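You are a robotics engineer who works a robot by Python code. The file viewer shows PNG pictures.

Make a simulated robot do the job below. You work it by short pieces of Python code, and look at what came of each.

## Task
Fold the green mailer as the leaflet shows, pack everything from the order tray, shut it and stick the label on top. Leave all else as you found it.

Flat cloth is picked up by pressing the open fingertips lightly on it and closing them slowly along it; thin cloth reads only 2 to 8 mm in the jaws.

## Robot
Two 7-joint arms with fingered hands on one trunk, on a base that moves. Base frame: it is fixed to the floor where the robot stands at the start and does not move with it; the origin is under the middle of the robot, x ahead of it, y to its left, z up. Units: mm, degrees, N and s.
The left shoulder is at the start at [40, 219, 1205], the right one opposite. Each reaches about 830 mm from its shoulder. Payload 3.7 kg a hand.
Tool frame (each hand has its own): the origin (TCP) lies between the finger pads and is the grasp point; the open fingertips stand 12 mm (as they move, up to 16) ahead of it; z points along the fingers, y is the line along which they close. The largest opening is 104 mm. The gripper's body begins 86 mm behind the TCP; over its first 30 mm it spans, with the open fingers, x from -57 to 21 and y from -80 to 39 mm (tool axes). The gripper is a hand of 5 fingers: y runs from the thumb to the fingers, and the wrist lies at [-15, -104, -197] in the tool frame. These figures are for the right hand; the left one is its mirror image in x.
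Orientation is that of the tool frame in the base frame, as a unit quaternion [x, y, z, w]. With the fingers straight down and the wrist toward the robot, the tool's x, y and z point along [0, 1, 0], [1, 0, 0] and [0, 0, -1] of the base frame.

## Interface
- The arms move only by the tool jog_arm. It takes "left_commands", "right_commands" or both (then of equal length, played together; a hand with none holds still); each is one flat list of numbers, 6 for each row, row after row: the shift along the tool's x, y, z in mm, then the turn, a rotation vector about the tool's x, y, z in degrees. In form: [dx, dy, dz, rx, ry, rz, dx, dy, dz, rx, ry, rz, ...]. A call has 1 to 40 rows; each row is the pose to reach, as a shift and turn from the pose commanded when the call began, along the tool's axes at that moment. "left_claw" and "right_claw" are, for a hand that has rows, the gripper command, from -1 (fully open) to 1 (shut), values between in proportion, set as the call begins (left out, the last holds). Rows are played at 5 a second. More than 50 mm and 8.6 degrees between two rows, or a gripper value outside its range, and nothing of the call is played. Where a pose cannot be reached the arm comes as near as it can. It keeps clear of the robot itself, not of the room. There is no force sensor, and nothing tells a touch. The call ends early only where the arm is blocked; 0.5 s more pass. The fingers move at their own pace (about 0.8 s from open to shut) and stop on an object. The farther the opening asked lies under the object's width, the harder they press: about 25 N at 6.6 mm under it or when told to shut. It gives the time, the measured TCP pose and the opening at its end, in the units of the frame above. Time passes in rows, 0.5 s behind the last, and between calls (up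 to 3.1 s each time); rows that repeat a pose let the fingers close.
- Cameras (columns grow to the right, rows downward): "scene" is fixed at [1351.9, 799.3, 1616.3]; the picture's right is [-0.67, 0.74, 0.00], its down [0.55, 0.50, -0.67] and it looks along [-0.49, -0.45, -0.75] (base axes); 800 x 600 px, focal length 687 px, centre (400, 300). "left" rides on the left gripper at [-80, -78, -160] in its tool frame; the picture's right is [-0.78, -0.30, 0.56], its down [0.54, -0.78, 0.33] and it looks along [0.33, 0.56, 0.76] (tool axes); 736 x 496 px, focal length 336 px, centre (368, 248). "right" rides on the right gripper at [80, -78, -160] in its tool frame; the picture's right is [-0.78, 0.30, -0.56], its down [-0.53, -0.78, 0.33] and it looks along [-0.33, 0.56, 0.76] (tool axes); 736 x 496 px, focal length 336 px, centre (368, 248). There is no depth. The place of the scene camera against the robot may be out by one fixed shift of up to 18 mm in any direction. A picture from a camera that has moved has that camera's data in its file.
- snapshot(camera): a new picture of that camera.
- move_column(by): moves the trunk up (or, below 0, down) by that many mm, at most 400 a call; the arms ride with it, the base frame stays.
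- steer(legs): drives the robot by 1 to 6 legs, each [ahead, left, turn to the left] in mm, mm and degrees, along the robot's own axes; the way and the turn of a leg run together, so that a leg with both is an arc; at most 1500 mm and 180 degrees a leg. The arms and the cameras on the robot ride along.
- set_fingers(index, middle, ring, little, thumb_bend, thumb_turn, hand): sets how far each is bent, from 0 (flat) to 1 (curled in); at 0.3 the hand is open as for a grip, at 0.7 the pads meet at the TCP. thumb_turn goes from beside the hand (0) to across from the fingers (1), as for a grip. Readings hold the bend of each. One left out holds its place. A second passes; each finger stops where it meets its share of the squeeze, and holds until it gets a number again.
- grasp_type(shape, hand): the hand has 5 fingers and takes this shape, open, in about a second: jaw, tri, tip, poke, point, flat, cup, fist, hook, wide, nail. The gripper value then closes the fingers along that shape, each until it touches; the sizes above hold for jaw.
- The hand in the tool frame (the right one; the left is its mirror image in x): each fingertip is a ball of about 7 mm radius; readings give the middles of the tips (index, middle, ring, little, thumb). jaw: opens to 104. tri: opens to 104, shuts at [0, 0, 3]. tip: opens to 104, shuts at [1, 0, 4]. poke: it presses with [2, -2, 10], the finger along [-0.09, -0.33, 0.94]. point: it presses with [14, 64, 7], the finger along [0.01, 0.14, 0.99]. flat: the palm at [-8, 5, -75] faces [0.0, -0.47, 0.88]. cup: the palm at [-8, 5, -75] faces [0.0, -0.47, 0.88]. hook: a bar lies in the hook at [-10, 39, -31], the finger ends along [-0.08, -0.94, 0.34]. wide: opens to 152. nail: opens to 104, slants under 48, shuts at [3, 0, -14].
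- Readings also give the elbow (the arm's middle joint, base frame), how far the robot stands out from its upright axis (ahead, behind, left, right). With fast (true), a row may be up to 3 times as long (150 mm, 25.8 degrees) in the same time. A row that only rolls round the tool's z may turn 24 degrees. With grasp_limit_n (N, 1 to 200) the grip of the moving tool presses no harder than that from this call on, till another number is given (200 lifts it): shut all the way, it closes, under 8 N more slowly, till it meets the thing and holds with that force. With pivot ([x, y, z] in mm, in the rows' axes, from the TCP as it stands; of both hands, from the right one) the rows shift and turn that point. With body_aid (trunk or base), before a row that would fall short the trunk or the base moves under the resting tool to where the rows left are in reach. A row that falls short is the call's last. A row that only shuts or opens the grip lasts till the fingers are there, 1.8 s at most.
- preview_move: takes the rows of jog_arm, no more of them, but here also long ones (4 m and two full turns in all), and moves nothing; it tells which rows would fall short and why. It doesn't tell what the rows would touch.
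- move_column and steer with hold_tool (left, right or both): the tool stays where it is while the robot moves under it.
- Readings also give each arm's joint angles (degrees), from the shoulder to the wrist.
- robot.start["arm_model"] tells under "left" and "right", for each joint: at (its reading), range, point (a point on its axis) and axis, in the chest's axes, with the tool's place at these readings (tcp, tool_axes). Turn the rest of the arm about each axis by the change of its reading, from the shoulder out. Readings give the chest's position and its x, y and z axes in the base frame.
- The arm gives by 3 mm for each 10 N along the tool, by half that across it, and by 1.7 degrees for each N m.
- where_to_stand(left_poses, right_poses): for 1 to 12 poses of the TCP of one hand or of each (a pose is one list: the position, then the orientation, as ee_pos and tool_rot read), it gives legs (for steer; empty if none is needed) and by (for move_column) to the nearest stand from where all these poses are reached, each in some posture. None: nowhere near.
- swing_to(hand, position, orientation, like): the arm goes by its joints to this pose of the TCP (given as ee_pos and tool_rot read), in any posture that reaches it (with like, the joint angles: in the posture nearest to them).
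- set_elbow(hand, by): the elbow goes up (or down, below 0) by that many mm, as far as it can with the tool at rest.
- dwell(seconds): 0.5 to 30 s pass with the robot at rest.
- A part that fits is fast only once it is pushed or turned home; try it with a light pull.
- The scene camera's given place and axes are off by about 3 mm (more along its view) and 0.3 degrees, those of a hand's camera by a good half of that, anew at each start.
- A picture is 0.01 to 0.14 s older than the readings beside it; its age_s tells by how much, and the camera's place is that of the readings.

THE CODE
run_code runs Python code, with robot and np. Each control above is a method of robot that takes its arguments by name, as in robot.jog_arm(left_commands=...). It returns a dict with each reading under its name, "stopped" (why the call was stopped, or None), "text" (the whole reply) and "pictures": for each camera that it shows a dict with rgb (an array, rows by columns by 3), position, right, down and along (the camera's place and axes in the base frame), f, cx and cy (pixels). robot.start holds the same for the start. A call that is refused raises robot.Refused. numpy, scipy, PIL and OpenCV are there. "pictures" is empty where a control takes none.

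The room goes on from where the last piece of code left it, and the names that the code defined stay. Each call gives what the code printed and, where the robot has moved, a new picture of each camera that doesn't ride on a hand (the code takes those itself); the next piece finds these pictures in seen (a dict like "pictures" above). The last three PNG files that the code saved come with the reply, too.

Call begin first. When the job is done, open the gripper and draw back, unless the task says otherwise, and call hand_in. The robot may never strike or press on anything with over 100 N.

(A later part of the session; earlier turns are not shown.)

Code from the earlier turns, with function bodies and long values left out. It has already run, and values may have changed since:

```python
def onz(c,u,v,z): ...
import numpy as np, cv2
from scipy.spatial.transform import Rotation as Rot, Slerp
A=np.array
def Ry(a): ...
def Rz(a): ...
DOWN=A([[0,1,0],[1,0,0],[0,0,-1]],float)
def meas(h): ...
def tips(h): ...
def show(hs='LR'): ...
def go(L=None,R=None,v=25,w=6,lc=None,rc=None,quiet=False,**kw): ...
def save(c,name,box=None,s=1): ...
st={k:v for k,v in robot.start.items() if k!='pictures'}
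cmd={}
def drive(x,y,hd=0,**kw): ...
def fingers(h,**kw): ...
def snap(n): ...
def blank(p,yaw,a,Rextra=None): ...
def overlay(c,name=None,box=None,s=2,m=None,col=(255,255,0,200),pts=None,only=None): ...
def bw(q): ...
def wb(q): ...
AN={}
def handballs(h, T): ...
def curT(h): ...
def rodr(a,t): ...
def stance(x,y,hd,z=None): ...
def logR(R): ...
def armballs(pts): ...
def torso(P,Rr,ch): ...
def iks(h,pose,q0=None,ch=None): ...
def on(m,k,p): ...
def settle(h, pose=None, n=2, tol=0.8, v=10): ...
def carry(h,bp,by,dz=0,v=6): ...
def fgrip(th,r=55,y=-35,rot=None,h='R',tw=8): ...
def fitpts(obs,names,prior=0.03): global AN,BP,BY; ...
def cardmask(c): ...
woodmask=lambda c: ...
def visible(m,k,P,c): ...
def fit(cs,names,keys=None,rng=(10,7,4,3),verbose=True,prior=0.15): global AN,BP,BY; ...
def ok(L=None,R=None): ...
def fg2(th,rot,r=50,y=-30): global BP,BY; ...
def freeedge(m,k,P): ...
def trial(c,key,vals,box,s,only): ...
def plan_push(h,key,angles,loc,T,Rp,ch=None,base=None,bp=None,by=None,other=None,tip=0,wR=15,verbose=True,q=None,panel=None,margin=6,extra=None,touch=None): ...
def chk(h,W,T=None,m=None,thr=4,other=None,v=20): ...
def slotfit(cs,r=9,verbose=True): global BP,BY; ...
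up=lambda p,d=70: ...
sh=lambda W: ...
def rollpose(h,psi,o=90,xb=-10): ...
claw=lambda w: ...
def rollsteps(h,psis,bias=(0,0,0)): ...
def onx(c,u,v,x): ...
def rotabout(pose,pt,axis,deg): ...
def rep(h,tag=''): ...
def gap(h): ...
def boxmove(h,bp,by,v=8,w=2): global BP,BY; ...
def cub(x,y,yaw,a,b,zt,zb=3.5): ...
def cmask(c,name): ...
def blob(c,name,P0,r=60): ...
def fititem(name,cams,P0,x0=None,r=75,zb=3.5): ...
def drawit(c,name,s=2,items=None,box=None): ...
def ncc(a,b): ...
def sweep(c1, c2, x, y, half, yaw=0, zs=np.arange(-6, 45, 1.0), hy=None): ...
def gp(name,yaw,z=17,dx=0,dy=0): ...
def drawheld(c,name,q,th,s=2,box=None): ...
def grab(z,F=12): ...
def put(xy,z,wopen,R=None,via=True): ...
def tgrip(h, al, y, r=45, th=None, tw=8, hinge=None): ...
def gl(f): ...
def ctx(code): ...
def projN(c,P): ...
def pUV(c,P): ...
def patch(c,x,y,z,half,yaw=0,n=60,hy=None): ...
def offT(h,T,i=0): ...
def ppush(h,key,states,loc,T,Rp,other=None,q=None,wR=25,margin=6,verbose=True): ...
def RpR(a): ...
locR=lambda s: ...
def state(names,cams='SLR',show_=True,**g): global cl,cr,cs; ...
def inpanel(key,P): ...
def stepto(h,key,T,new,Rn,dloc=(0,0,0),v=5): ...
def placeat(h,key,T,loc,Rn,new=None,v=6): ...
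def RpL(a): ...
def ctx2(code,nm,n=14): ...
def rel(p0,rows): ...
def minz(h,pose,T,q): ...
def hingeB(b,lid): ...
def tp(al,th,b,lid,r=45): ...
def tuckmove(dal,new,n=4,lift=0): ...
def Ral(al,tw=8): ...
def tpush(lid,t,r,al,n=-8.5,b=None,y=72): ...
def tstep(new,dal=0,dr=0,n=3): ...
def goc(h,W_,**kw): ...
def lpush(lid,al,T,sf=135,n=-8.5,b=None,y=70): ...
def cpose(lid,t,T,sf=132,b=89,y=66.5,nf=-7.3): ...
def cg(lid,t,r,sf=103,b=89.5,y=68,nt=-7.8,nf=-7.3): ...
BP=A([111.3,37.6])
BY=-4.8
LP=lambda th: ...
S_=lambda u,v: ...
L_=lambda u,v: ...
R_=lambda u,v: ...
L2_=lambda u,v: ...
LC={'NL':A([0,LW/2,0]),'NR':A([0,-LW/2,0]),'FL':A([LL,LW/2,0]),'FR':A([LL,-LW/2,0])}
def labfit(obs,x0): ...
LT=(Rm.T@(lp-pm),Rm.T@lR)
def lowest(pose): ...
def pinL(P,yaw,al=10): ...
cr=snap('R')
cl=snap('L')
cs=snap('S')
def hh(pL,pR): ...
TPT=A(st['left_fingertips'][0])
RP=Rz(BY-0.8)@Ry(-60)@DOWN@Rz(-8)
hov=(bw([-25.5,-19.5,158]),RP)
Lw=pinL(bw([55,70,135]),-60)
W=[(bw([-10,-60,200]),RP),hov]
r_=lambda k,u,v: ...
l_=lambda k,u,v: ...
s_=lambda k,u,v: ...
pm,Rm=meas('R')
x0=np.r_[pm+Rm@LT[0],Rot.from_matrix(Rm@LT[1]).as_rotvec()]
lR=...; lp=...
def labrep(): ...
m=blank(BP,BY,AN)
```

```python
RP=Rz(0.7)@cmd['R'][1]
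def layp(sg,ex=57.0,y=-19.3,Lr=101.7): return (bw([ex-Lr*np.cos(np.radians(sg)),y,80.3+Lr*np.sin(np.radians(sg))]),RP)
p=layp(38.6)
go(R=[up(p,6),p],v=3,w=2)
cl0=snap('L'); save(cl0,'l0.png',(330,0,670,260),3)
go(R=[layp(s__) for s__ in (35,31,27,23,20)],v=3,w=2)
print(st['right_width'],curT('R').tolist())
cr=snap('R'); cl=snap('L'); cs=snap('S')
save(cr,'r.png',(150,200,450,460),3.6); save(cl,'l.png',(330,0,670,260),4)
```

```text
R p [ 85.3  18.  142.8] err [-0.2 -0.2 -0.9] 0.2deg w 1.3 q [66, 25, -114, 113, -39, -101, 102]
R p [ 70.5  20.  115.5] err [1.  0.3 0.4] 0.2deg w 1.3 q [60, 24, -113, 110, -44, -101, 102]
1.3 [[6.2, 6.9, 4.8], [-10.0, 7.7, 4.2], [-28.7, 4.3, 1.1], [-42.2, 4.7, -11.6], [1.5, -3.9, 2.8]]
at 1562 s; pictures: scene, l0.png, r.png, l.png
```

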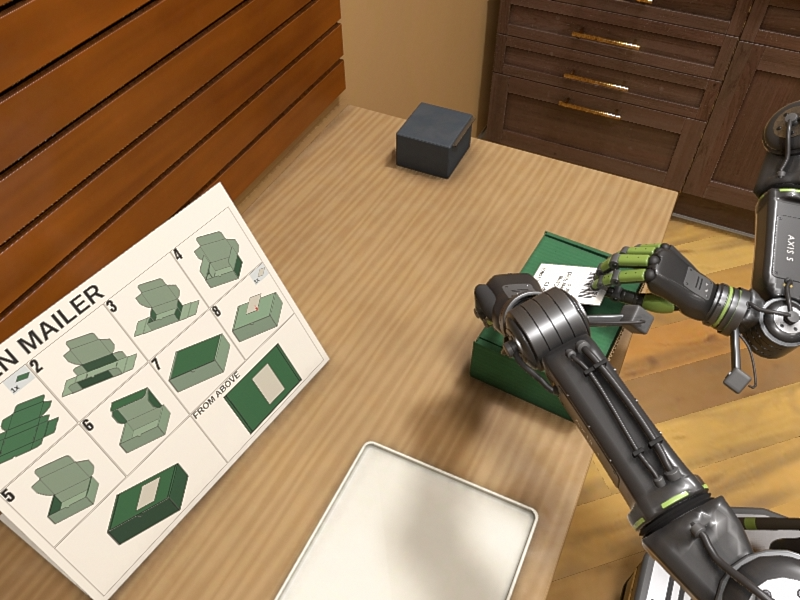

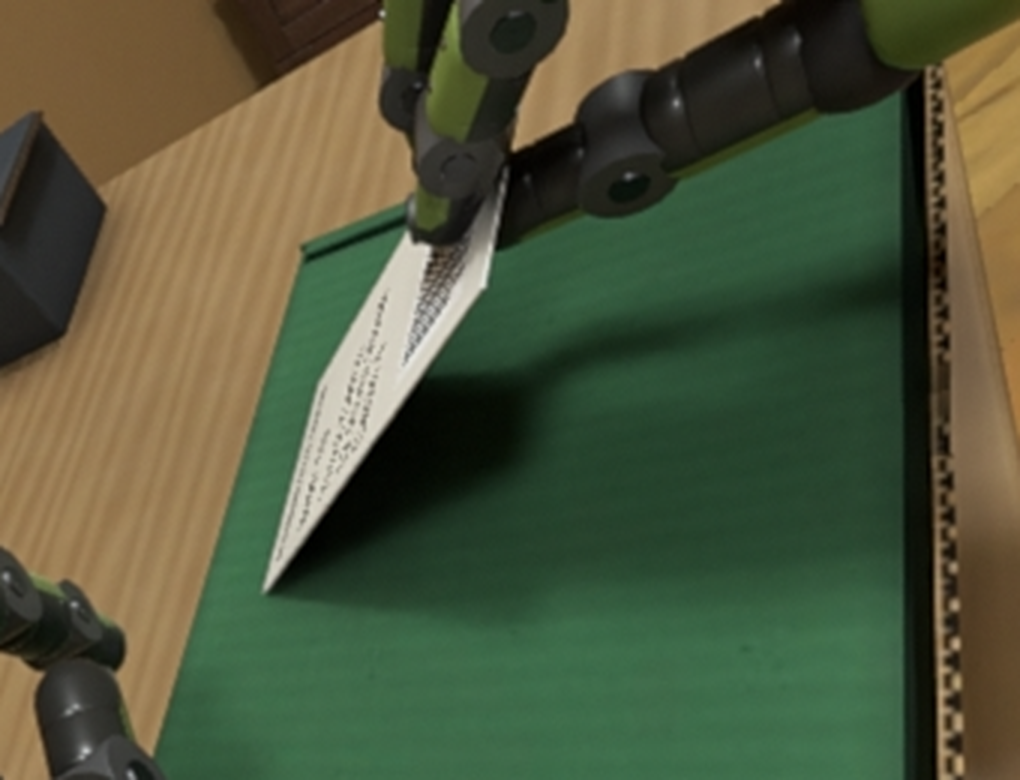

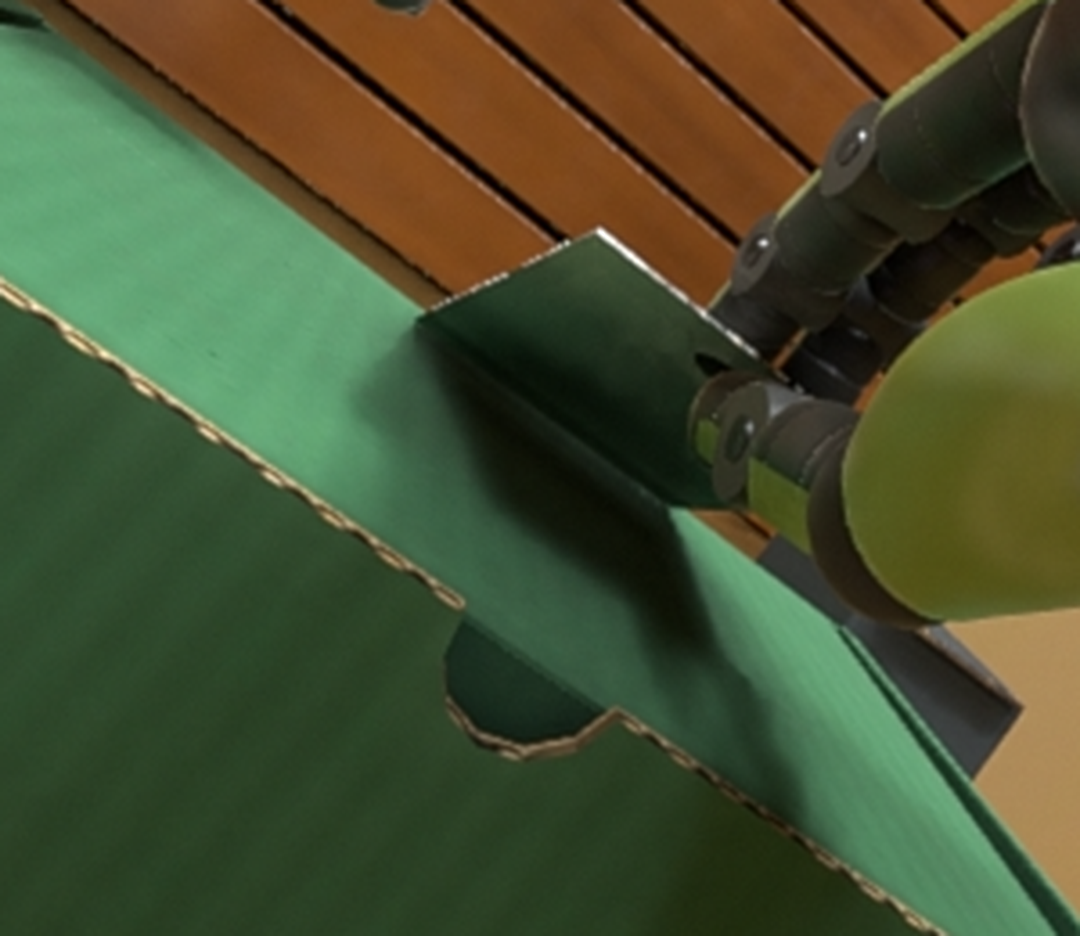

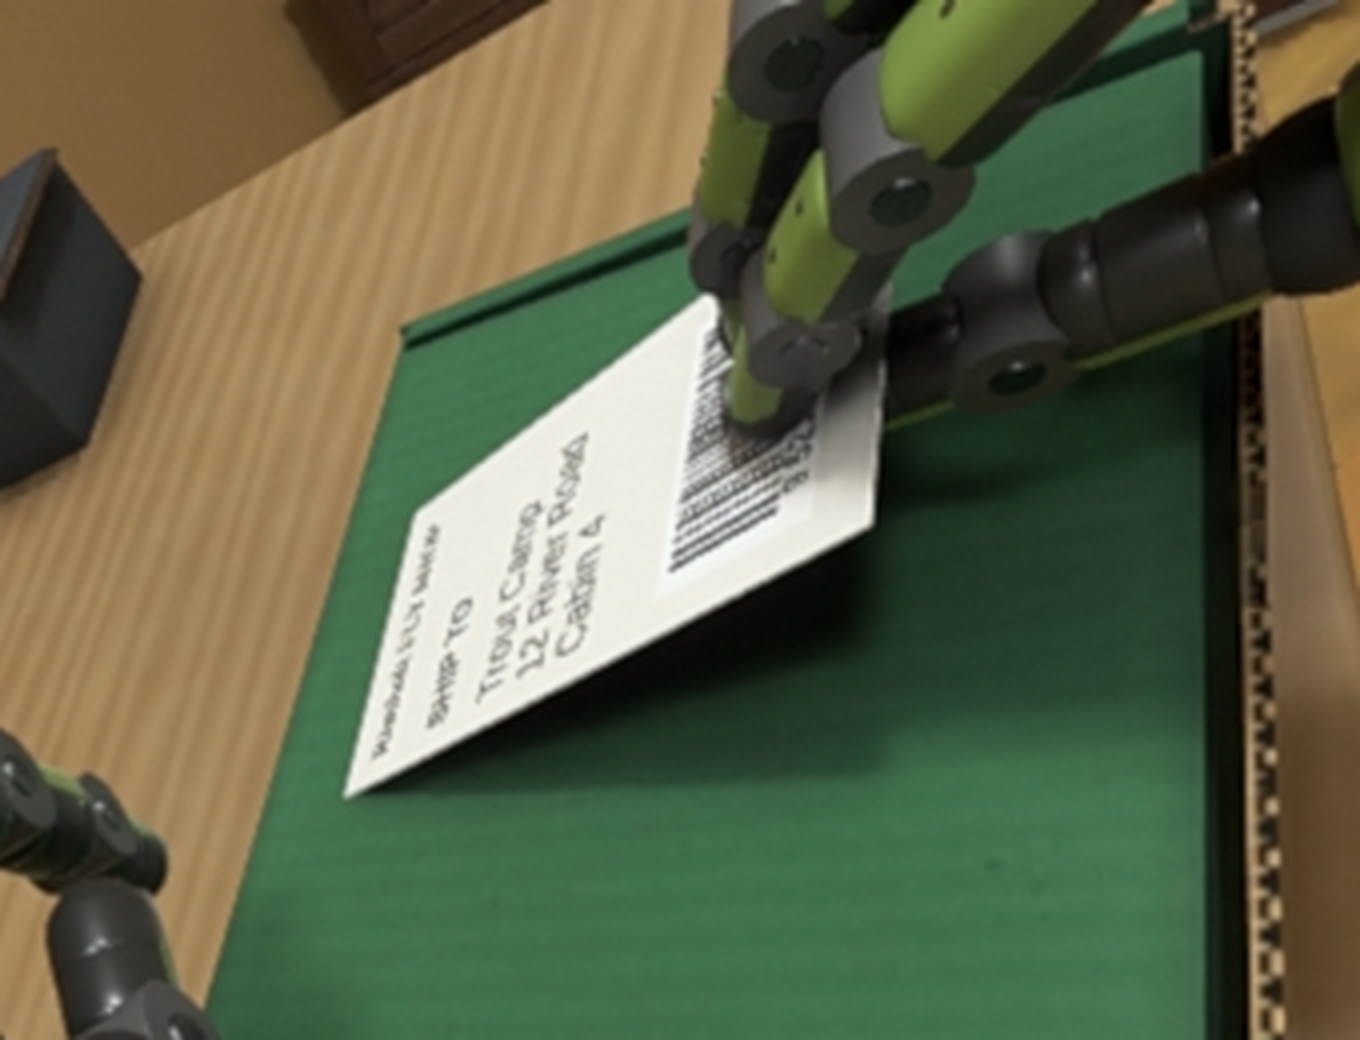

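```python
l_=lambda k,u,v:(cl,k,330+u/4,v/4)
x0=np.r_[lp,Rot.from_matrix(lR).as_rotvec()]
lp,lR=labfit([r_('NL',598,229),r_('FL',416,320),r_('FR',668,505),l_('FL',344,798),l_('NL',875,526),l_('FR',415,513)],x0)
labrep()
for nm,(u,v),z in (('FL',(344,798),80.5),('FR',(415,513),80.5),('box back right',(401,329),80.5),('lid front right',(1200,52),78),('lid front',(1205,1000),78),('lid back',(210,1000),80.5),('front rim',(1265,1000),79)):
    print(nm,wb(onz(cl,330+u/4,v/4,z)).round(1))
```

```text
res [ 2.1  0.2  1.  -0.8  2.6  0.1  0.8  1.4 -0.2  2.2  0.3  2. ]
corners B {'NL': [-48.6, 20.1, 119.8], 'NR': [-47.7, -55.4, 121.0], 'FL': [58.4, 20.7, 80.5], 'FR': [59.3, -54.8, 81.7]}
ypr B [ 0.3 20.2 -1. ] TCP B [-37.6 -18.9 115.5]
tips in label [[17.4, 5.7, 4.2], [17.2, -10.2, 7.1], [14.0, -29.2, 6.5], [1.8, -42.5, 10.7], [13.7, -0.2, -5.4]]
FL [59.6 19.1 80.5]
FR [ 61.2 -59.   80.5]
box back right [  81.6 -128.7   80.5]
lid front right [ -80.8 -116.5   78. ]
lid front [-80.3  70.   78. ]
lid back [79.8 65.2 80.5]
front rim [-86.1  70.8  79. ]
at 1562 s; pictures: none, as the robot has not moved
```

```python
go(R=[layp(18,55.5),layp(15,54),layp(12,53.5),layp(10,53.3)],v=3,w=2)
print(st['right_width'],curT('R').tolist()); print([wb(p).round(1).tolist() for p in tips('R')], lowest(meas('R')))
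cr=snap('R'); cl=snap('L'); cs=snap('S')
save(cr,'r.png',(150,200,450,460),3.6); save(cl,'l.png',(330,0,670,260),4)
```

```text
R p [ 62.6  21.  100.2] err [1.4 0.7 2.2] 0.2deg w 1.4 q [55, 24, -111, 108, -48, -100, 101]
1.4 [[6.2, 6.9, 4.8], [-11.8, 7.4, 2.9], [-26.7, 3.2, 1.6], [-42.2, 4.7, -11.6], [2.0, -5.5, 1.8]]
[[-38.4, -11.3, 103.0], [-38.6, -29.1, 106.6], [-40.7, -44.4, 105.4], [-50.3, -59.6, 115.2], [-46.9, -17.3, 94.3]] (np.float64(7.9), np.str_('thM'), array([-54., -17.,  96.]))
at 1564 s; pictures: scene, r.png, l.png
```

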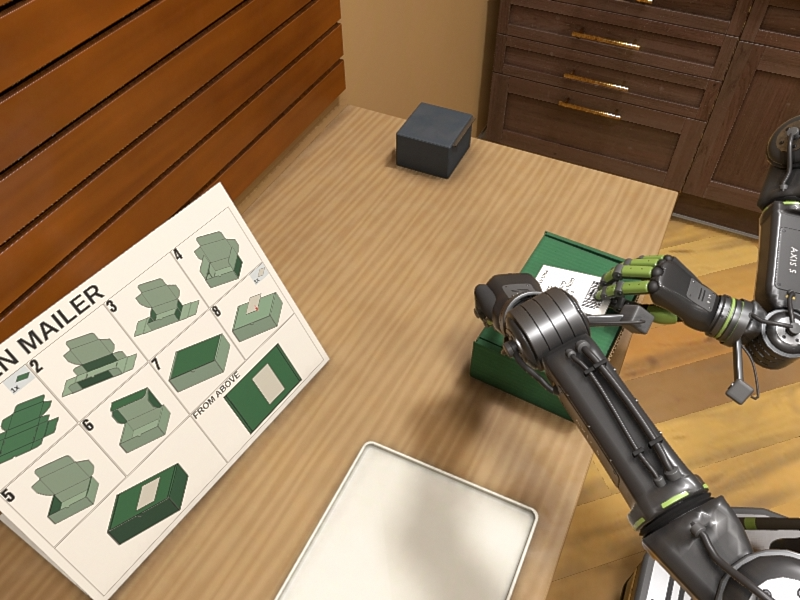

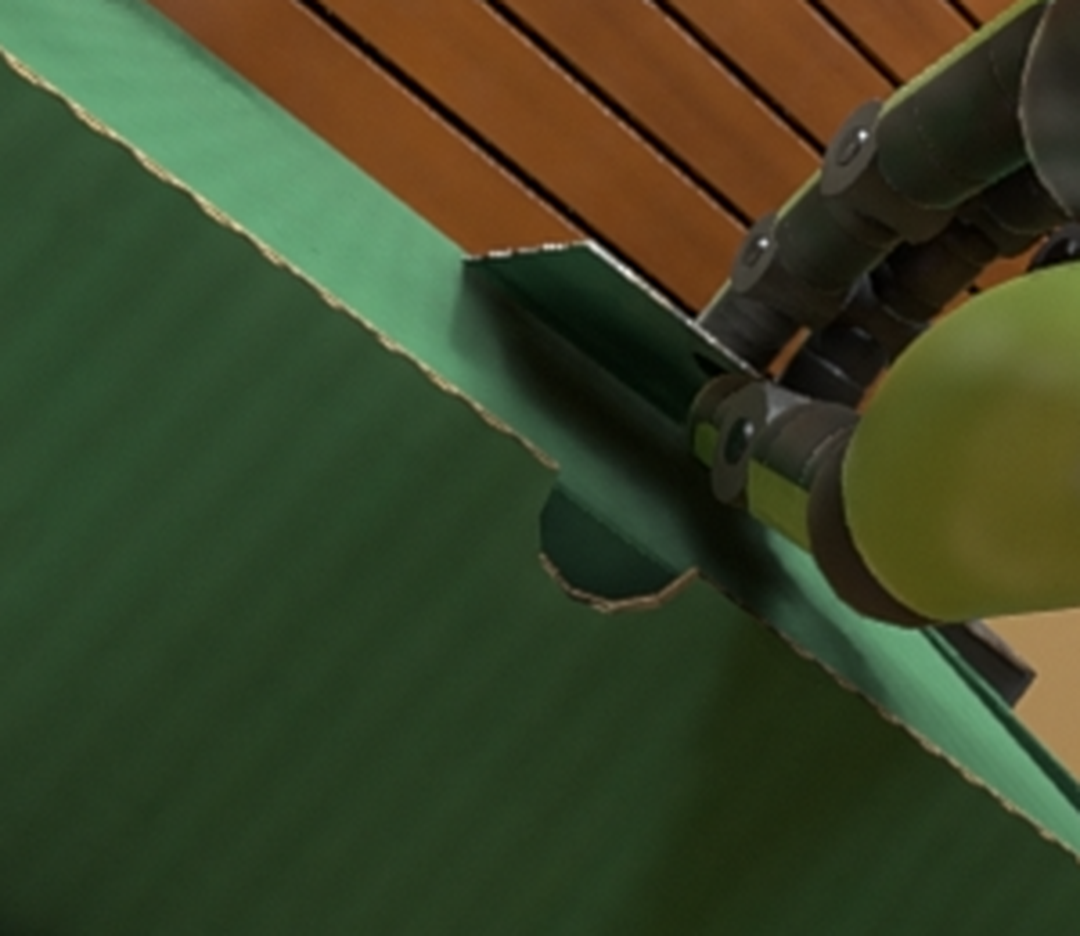

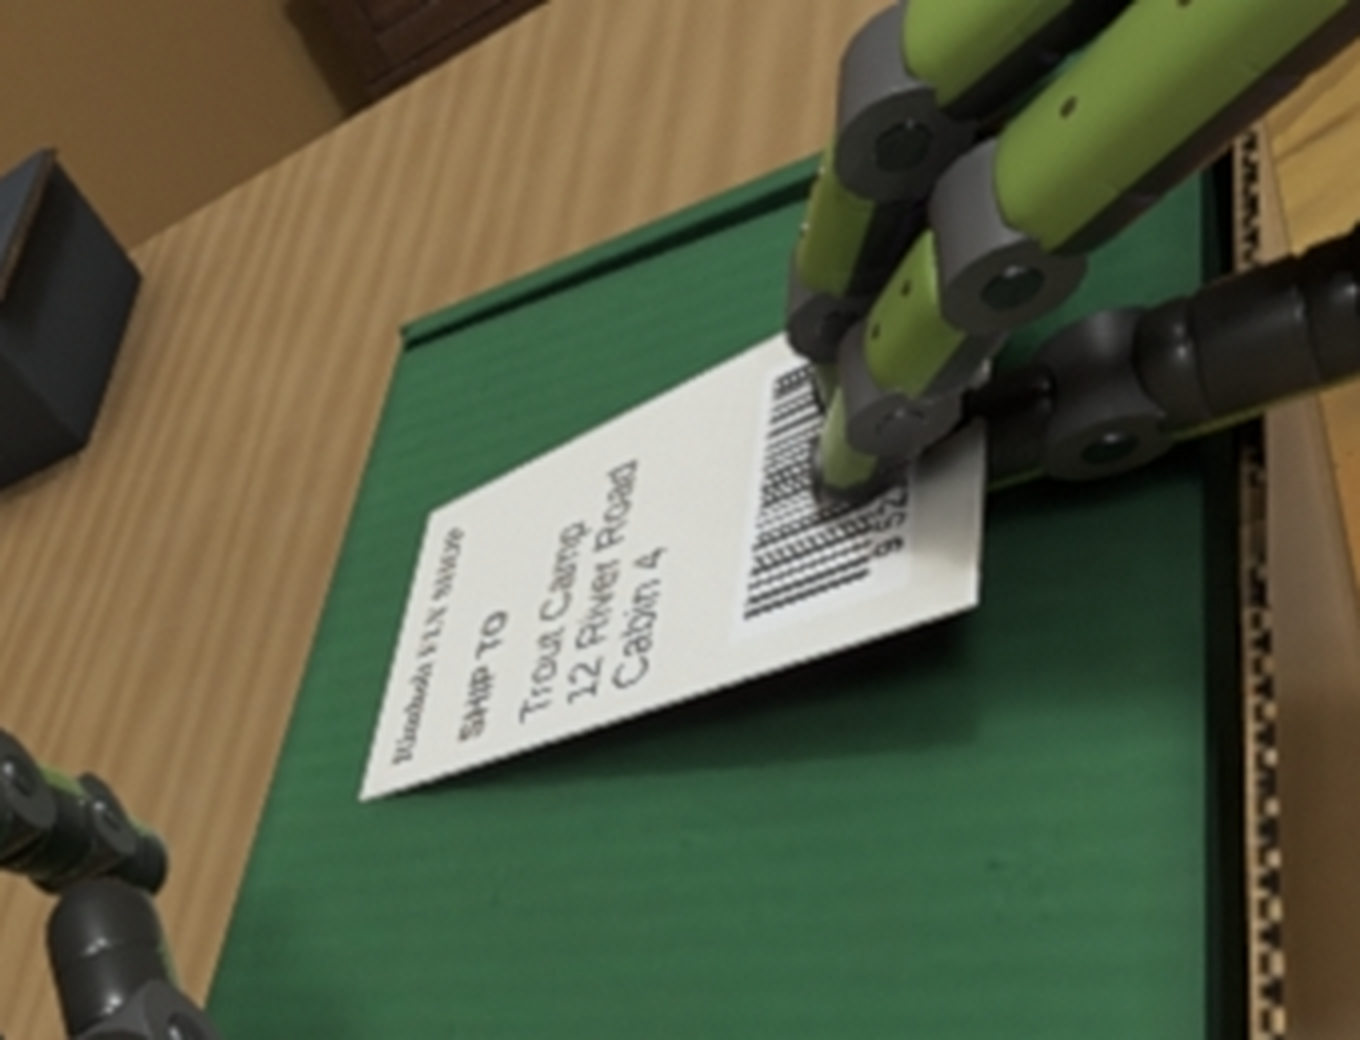

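```python
x0=np.r_[lp,Rot.from_matrix(lR).as_rotvec()]
lp,lR=labfit([r_('NL',588,241),r_('FL',464,259),l_('FL',359,801),l_('NL',978,604),l_('FR',430,513)],x0)
labrep()
for nm,(u,v),z in (('FL',(359,801),80.5),('FR',(430,513),80.5)): print(nm,wb(onz(cl,330+u/4,v/4,z)).round(1))
TPT=A(st['left_fingertips'][0])
Lp=lambda z,x=48,y=-19.5: pinL(bw([x,y,z]),-60)
print(hh(Lp(86),meas('R')))
goc('L',[Lp(115,50,10),Lp(98)],v=12,w=4); settle('L')
print(wb(tips('L')[0]).round(1))
cl=snap('L'); save(cl,'l.png',(300,60,640,320),4)
```

```text
res [ 2.1  0.   1.2 -0.2  0.9  0.7 -0.   2.4 -0.3  0.3]
corners B {'NL': [-57.5, 21.3, 101.7], 'NR': [-56.9, -54.2, 104.3], 'FL': [54.6, 21.4, 80.7], 'FR': [55.1, -54.0, 83.2]}
ypr B [ 0.1 10.6 -2. ] TCP B [-45.6 -18.5 100.2]
tips in label [[18.4, 4.9, 3.6], [17.6, -12.9, 6.5], [15.7, -28.2, 4.4], [4.4, -43.6, 11.7], [11.8, -0.6, -6.6]]
FL [55.7 20.4 80.5]
FR [ 57.1 -57.6  80.5]
(np.float64(45.6), 'thM', 'indT')
L p [137.8  73.1  88.7] err [0.4 0.4 1. ] 0.3deg w 0.0 q [60, 25, -68, 82, 72, -48, -14]
[ 47.8 -16.7  98.7]
at 1568 s; pictures: scene, l.png
```

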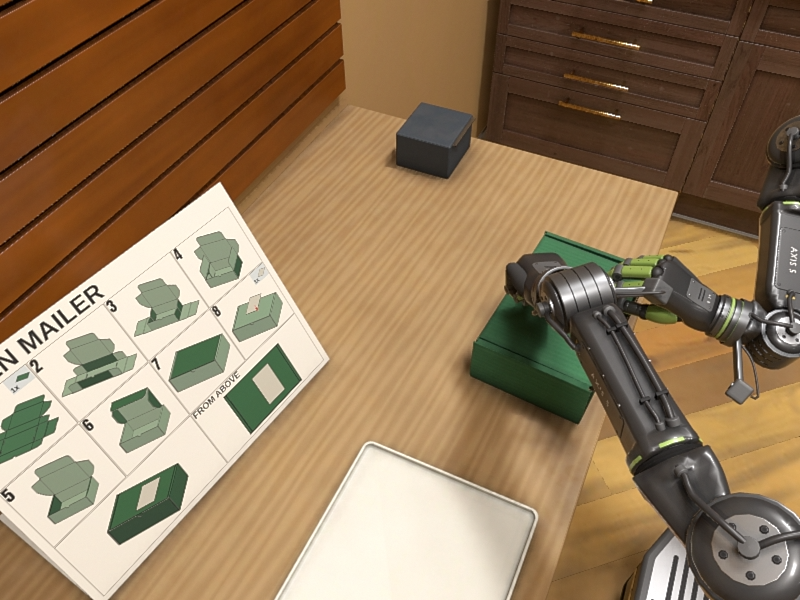

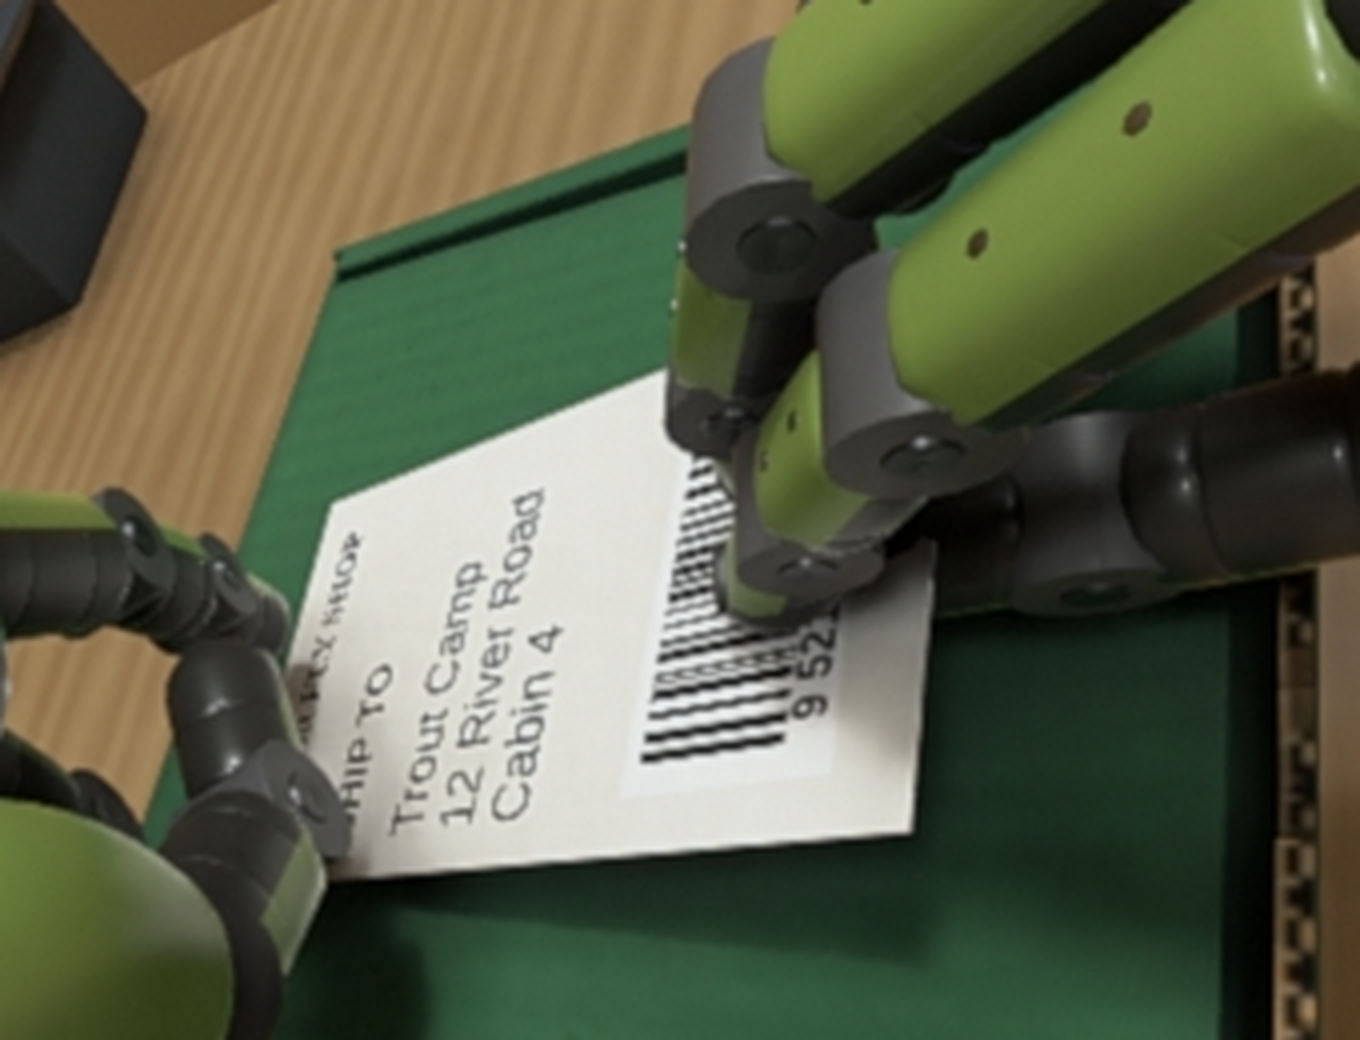

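```python
for z in (93,91,89.5,88):
    go(L=[Lp(z,45,-21)],v=2,w=2)
    print(z,wb(tips('L')[0]).round(1),st['left_fingertips'][0],st['left_bend'][0],'|',wb(tips('R')[4]).round(1),st['right_width'])
cr=snap('R'); cl=snap('L'); cs=snap('S')
save(cr,'r.png',(150,150,450,410),3.6); save(cl,'l.png',(300,60,640,320),4)
```

```text
L p [136.   72.3  83.3] err [1.7 0.9 0.6] 0.3deg w 0.0 q [60, 26, -68, 82, 72, -47, -13]
93 [ 46.6 -20.   93.4] [-14.4, 62.4, 0.5] 0.29 | [-46.7 -17.7  94.2] 1.3
L p [136.4  72.1  80. ] err [ 2.1  0.6 -0.7] 0.3deg w 0.0 q [60, 25, -68, 82, 72, -47, -14]
91 [ 47.1 -20.2  90.1] [-14.4, 62.4, 0.5] 0.29 | [-46.7 -17.7  94.2] 1.2
L p [135.4  73.   80.2] err [1.  1.6 1. ] 0.3deg w 0.0 q [60, 25, -68, 82, 72, -47, -14]
89.5 [ 45.9 -19.4  90.3] [-14.4, 62.4, 0.5] 0.29 | [-46.7 -17.7  94.2] 1.7
L p [134.9  71.2  77.5] err [ 0.6 -0.3 -0.2] 0.3deg w 0.0 q [60, 25, -68, 81, 72, -47, -14]
88 [ 45.6 -21.3  87.6] [-14.4, 62.4, 0.5] 0.29 | [-46.8 -17.8  94.2] 1.7
at 1571 s; pictures: scene, r.png, l.png
```

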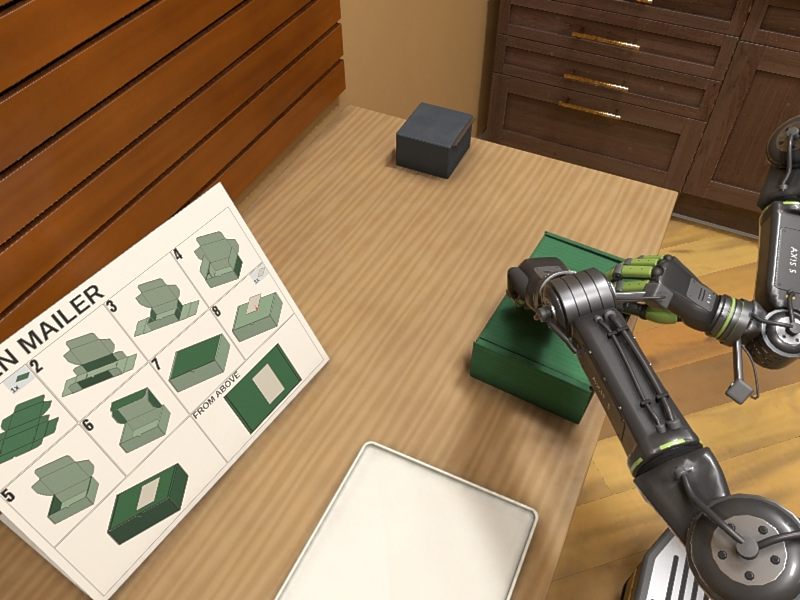

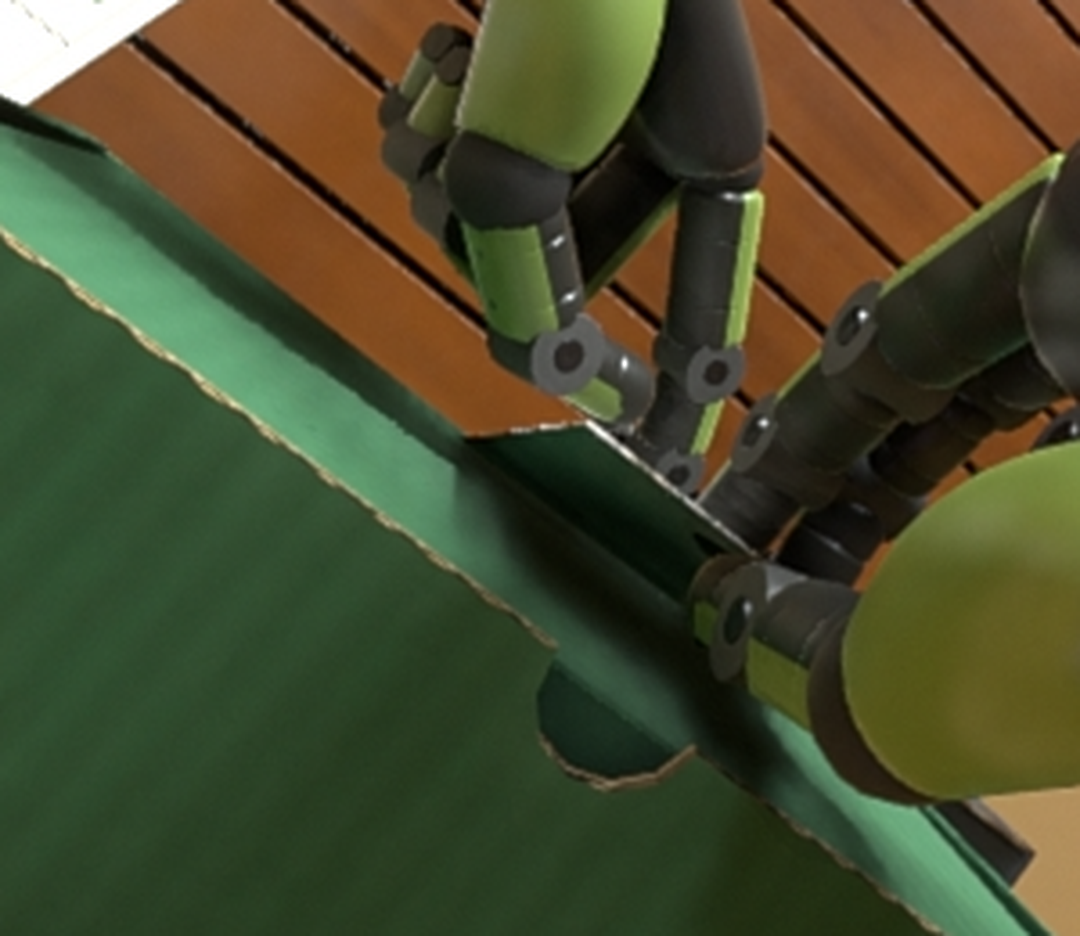

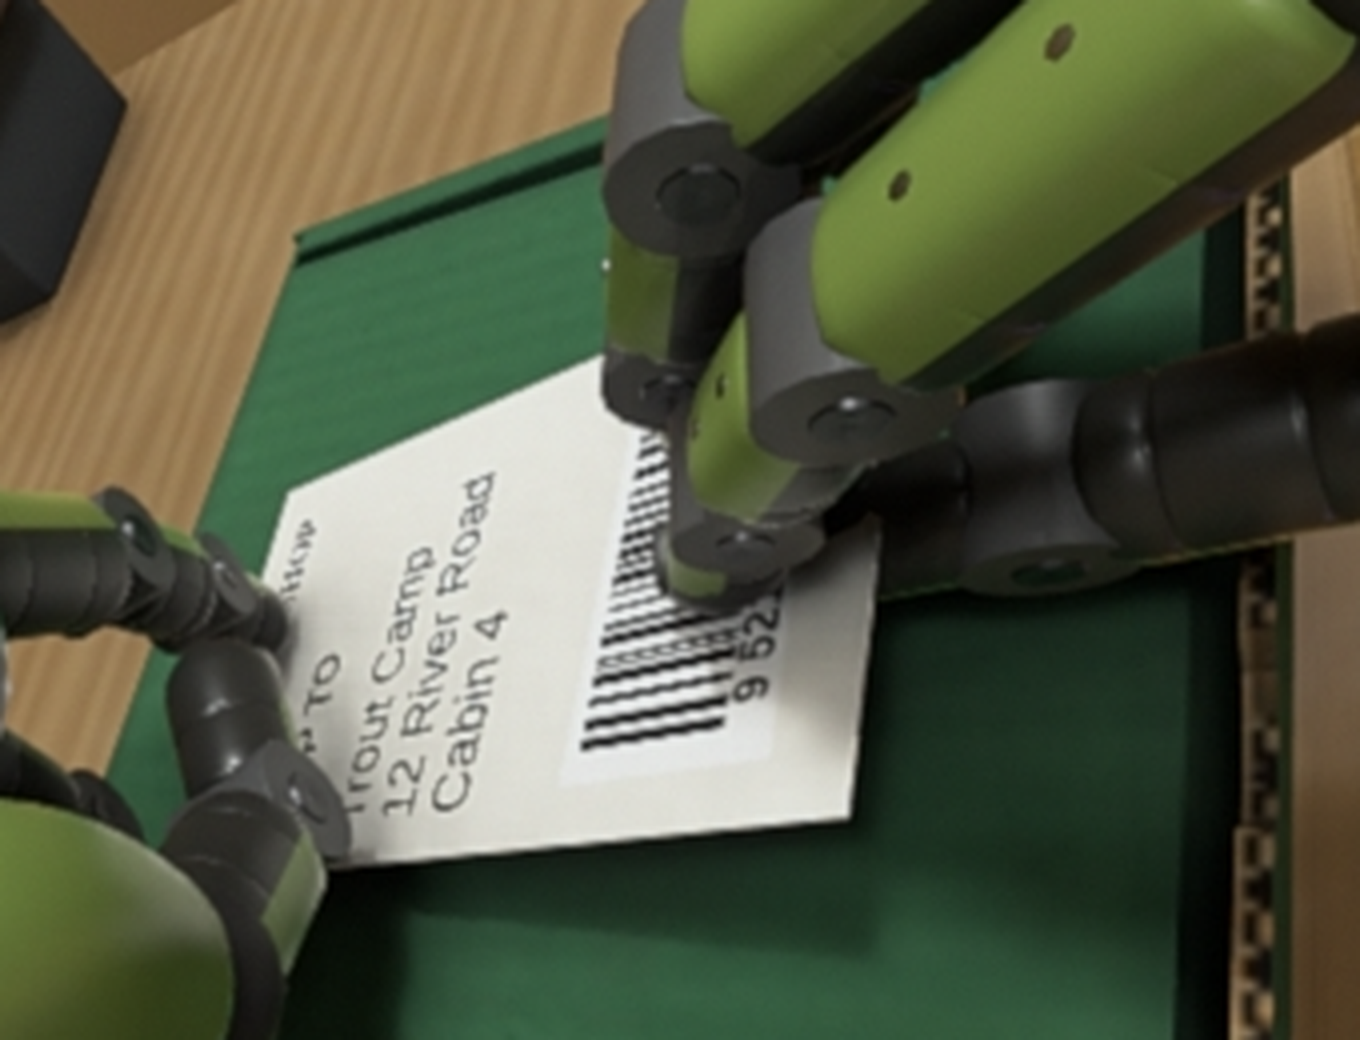

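```python
for z in (86.5,85):
    go(L=[Lp(z,45,-21)],v=2,w=2)
    print(z,wb(tips('L')[0]).round(1),st['left_fingertips'][0],st['left_bend'][0],'|',wb(tips('R')[4]).round(1),st['right_width'])
cr=snap('R'); cl=snap('L'); cs=snap('S')
save(cr,'r.png',(150,150,450,410),3.6); save(cl,'l.png',(300,60,640,320),4)
```

```text
L p [134.6  71.4  77.6] err [ 0.3 -0.1  1.4] 0.2deg w 0.0 q [59, 25, -68, 81, 72, -47, -14]
86.5 [ 46.4 -21.4  88. ] [-13.7, 63.3, 0.6] 0.29 | [-46.7 -17.8  94.2] 1.1
L p [135.9  71.1  76.2] err [ 1.6 -0.4  1.5] 0.2deg w 0.0 q [59, 25, -68, 81, 72, -46, -14]
85 [ 47.7 -21.6  86.6] [-13.7, 63.3, 0.6] 0.28 | [-46.9 -17.5  94.2] 0.8
at 1573 s; pictures: scene, r.png, l.png
```

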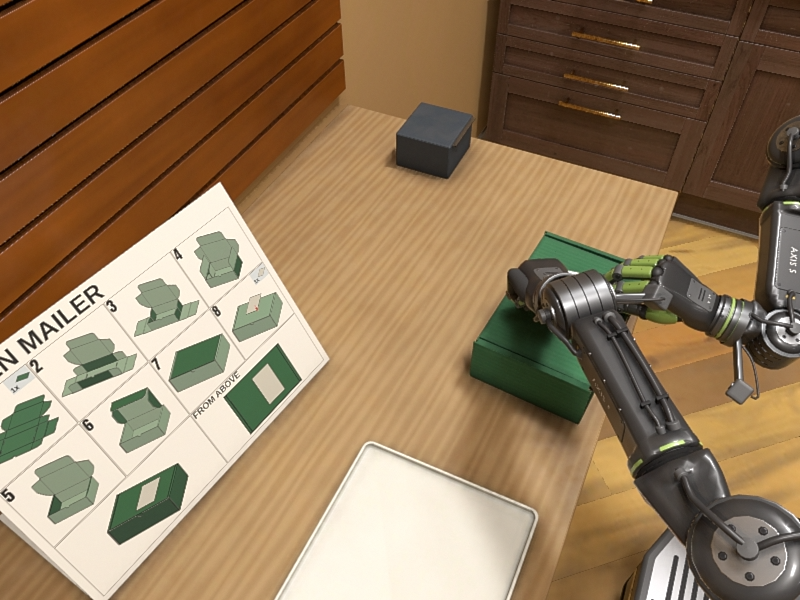

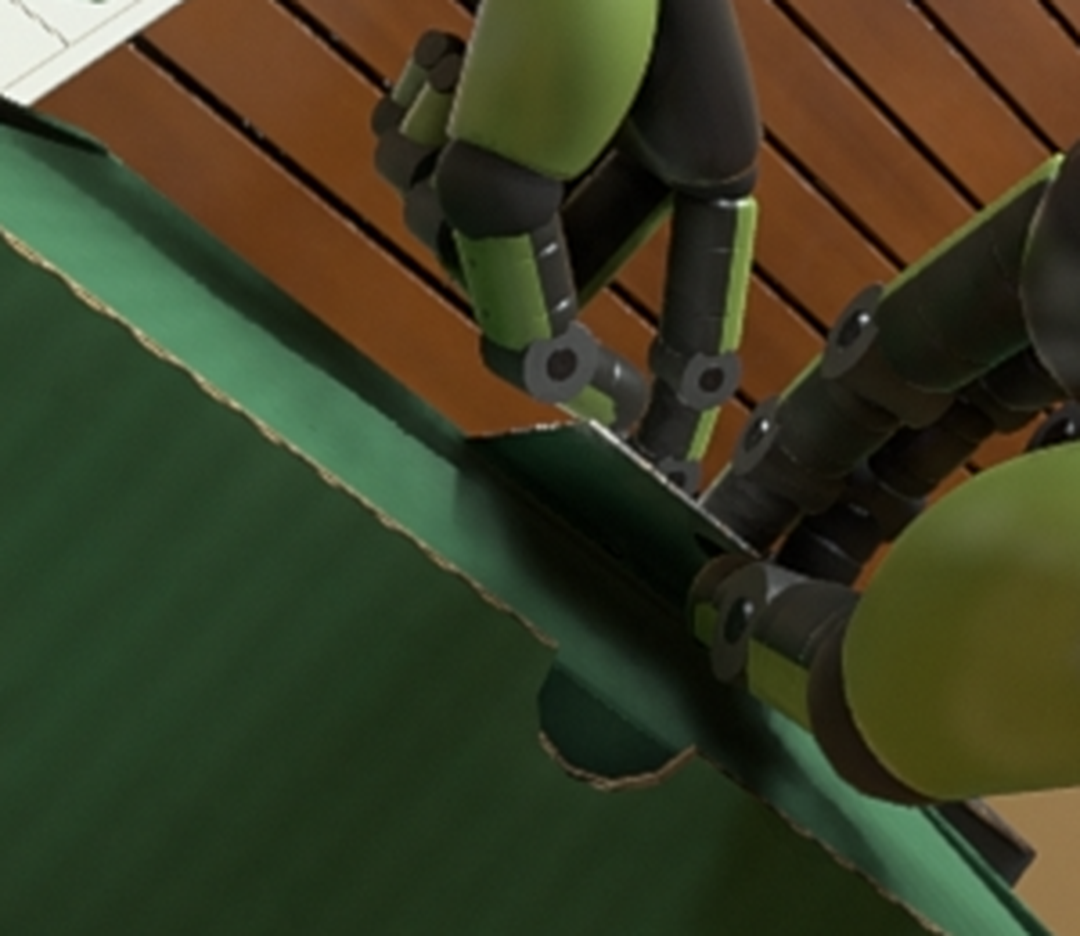

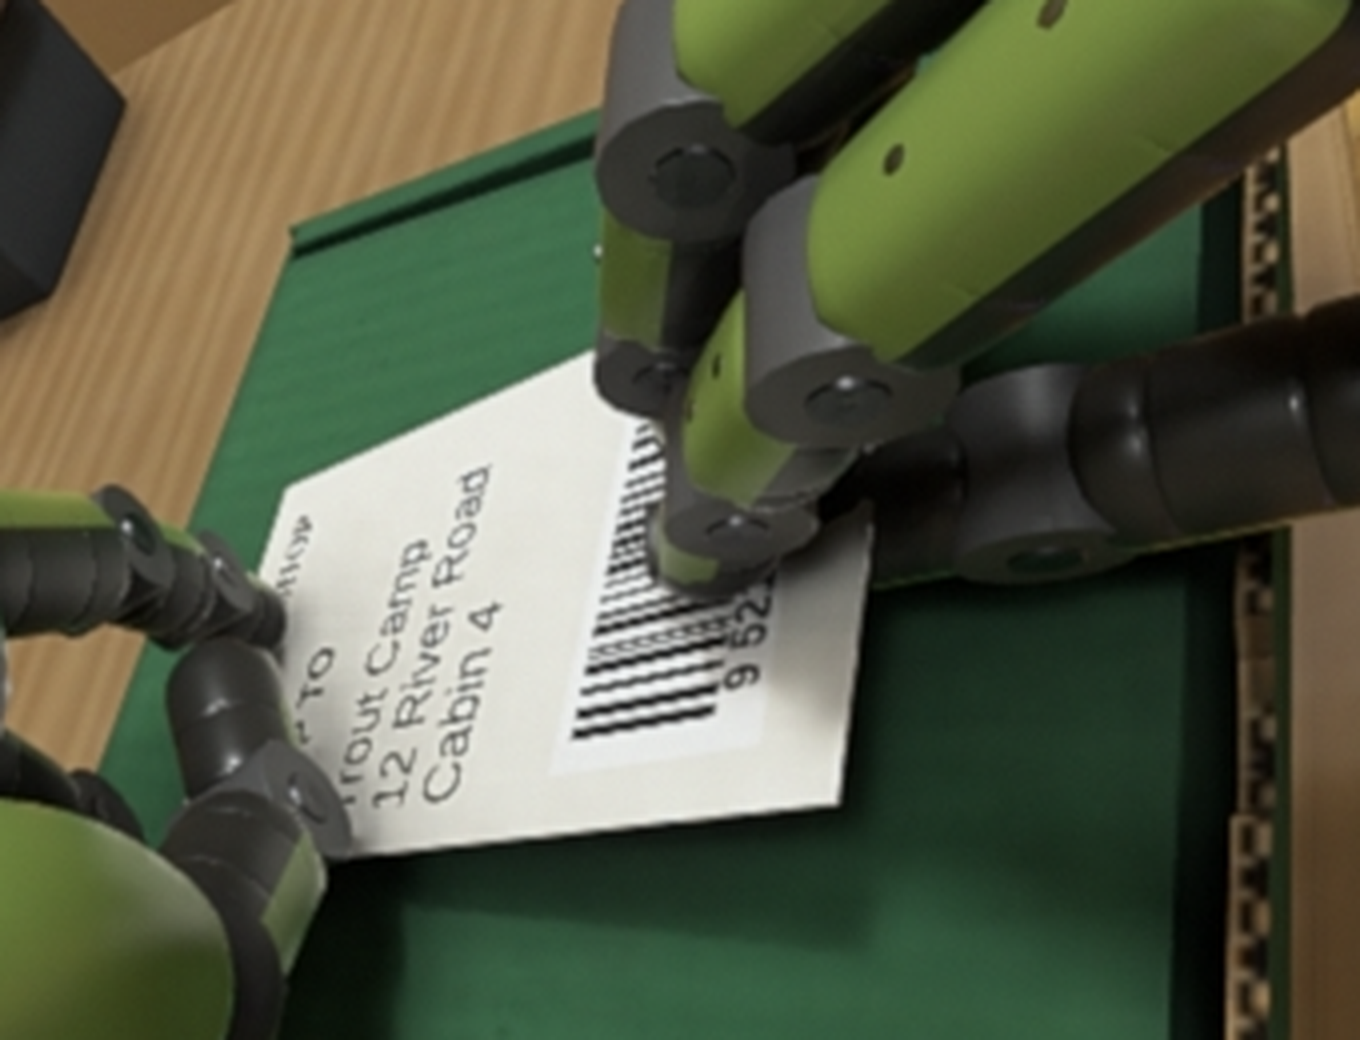

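```python
fingers('R',index=0.58,middle=0.58,ring=0.58,little=0.58)
print(st['right_width'],curT('R').tolist()); print([wb(p).round(1).tolist() for p in tips('R')], st['right_bend'])
go(L=[Lp(84.3,45,-21)],v=2,w=2)
cr=snap('R'); cl=snap('L'); cs=snap('S')
save(cr,'r.png',(150,150,450,410),3.6); save(cl,'l.png',(300,60,640,320),4)
```

```text
7.9 [[5.8, 17.5, 3.6], [-10.5, 17.2, 4.3], [-26.8, 14.4, 1.2], [-42.5, 15.0, -11.6], [2.0, -5.5, 1.8]]
[[-34.9, -10.0, 112.2], [-33.3, -26.2, 113.5], [-36.2, -42.7, 114.6], [-45.9, -58.2, 123.4], [-47.5, -17.0, 93.7]] [0.62, 0.63, 0.65, 0.66, 0.71, 1.0]
L p [135.8  71.3  76.3] err [ 1.5 -0.1  2.3] 0.3deg w 0.0 q [59, 25, -68, 81, 72, -46, -14]
at 1574 s; pictures: scene, r.png, l.png
```

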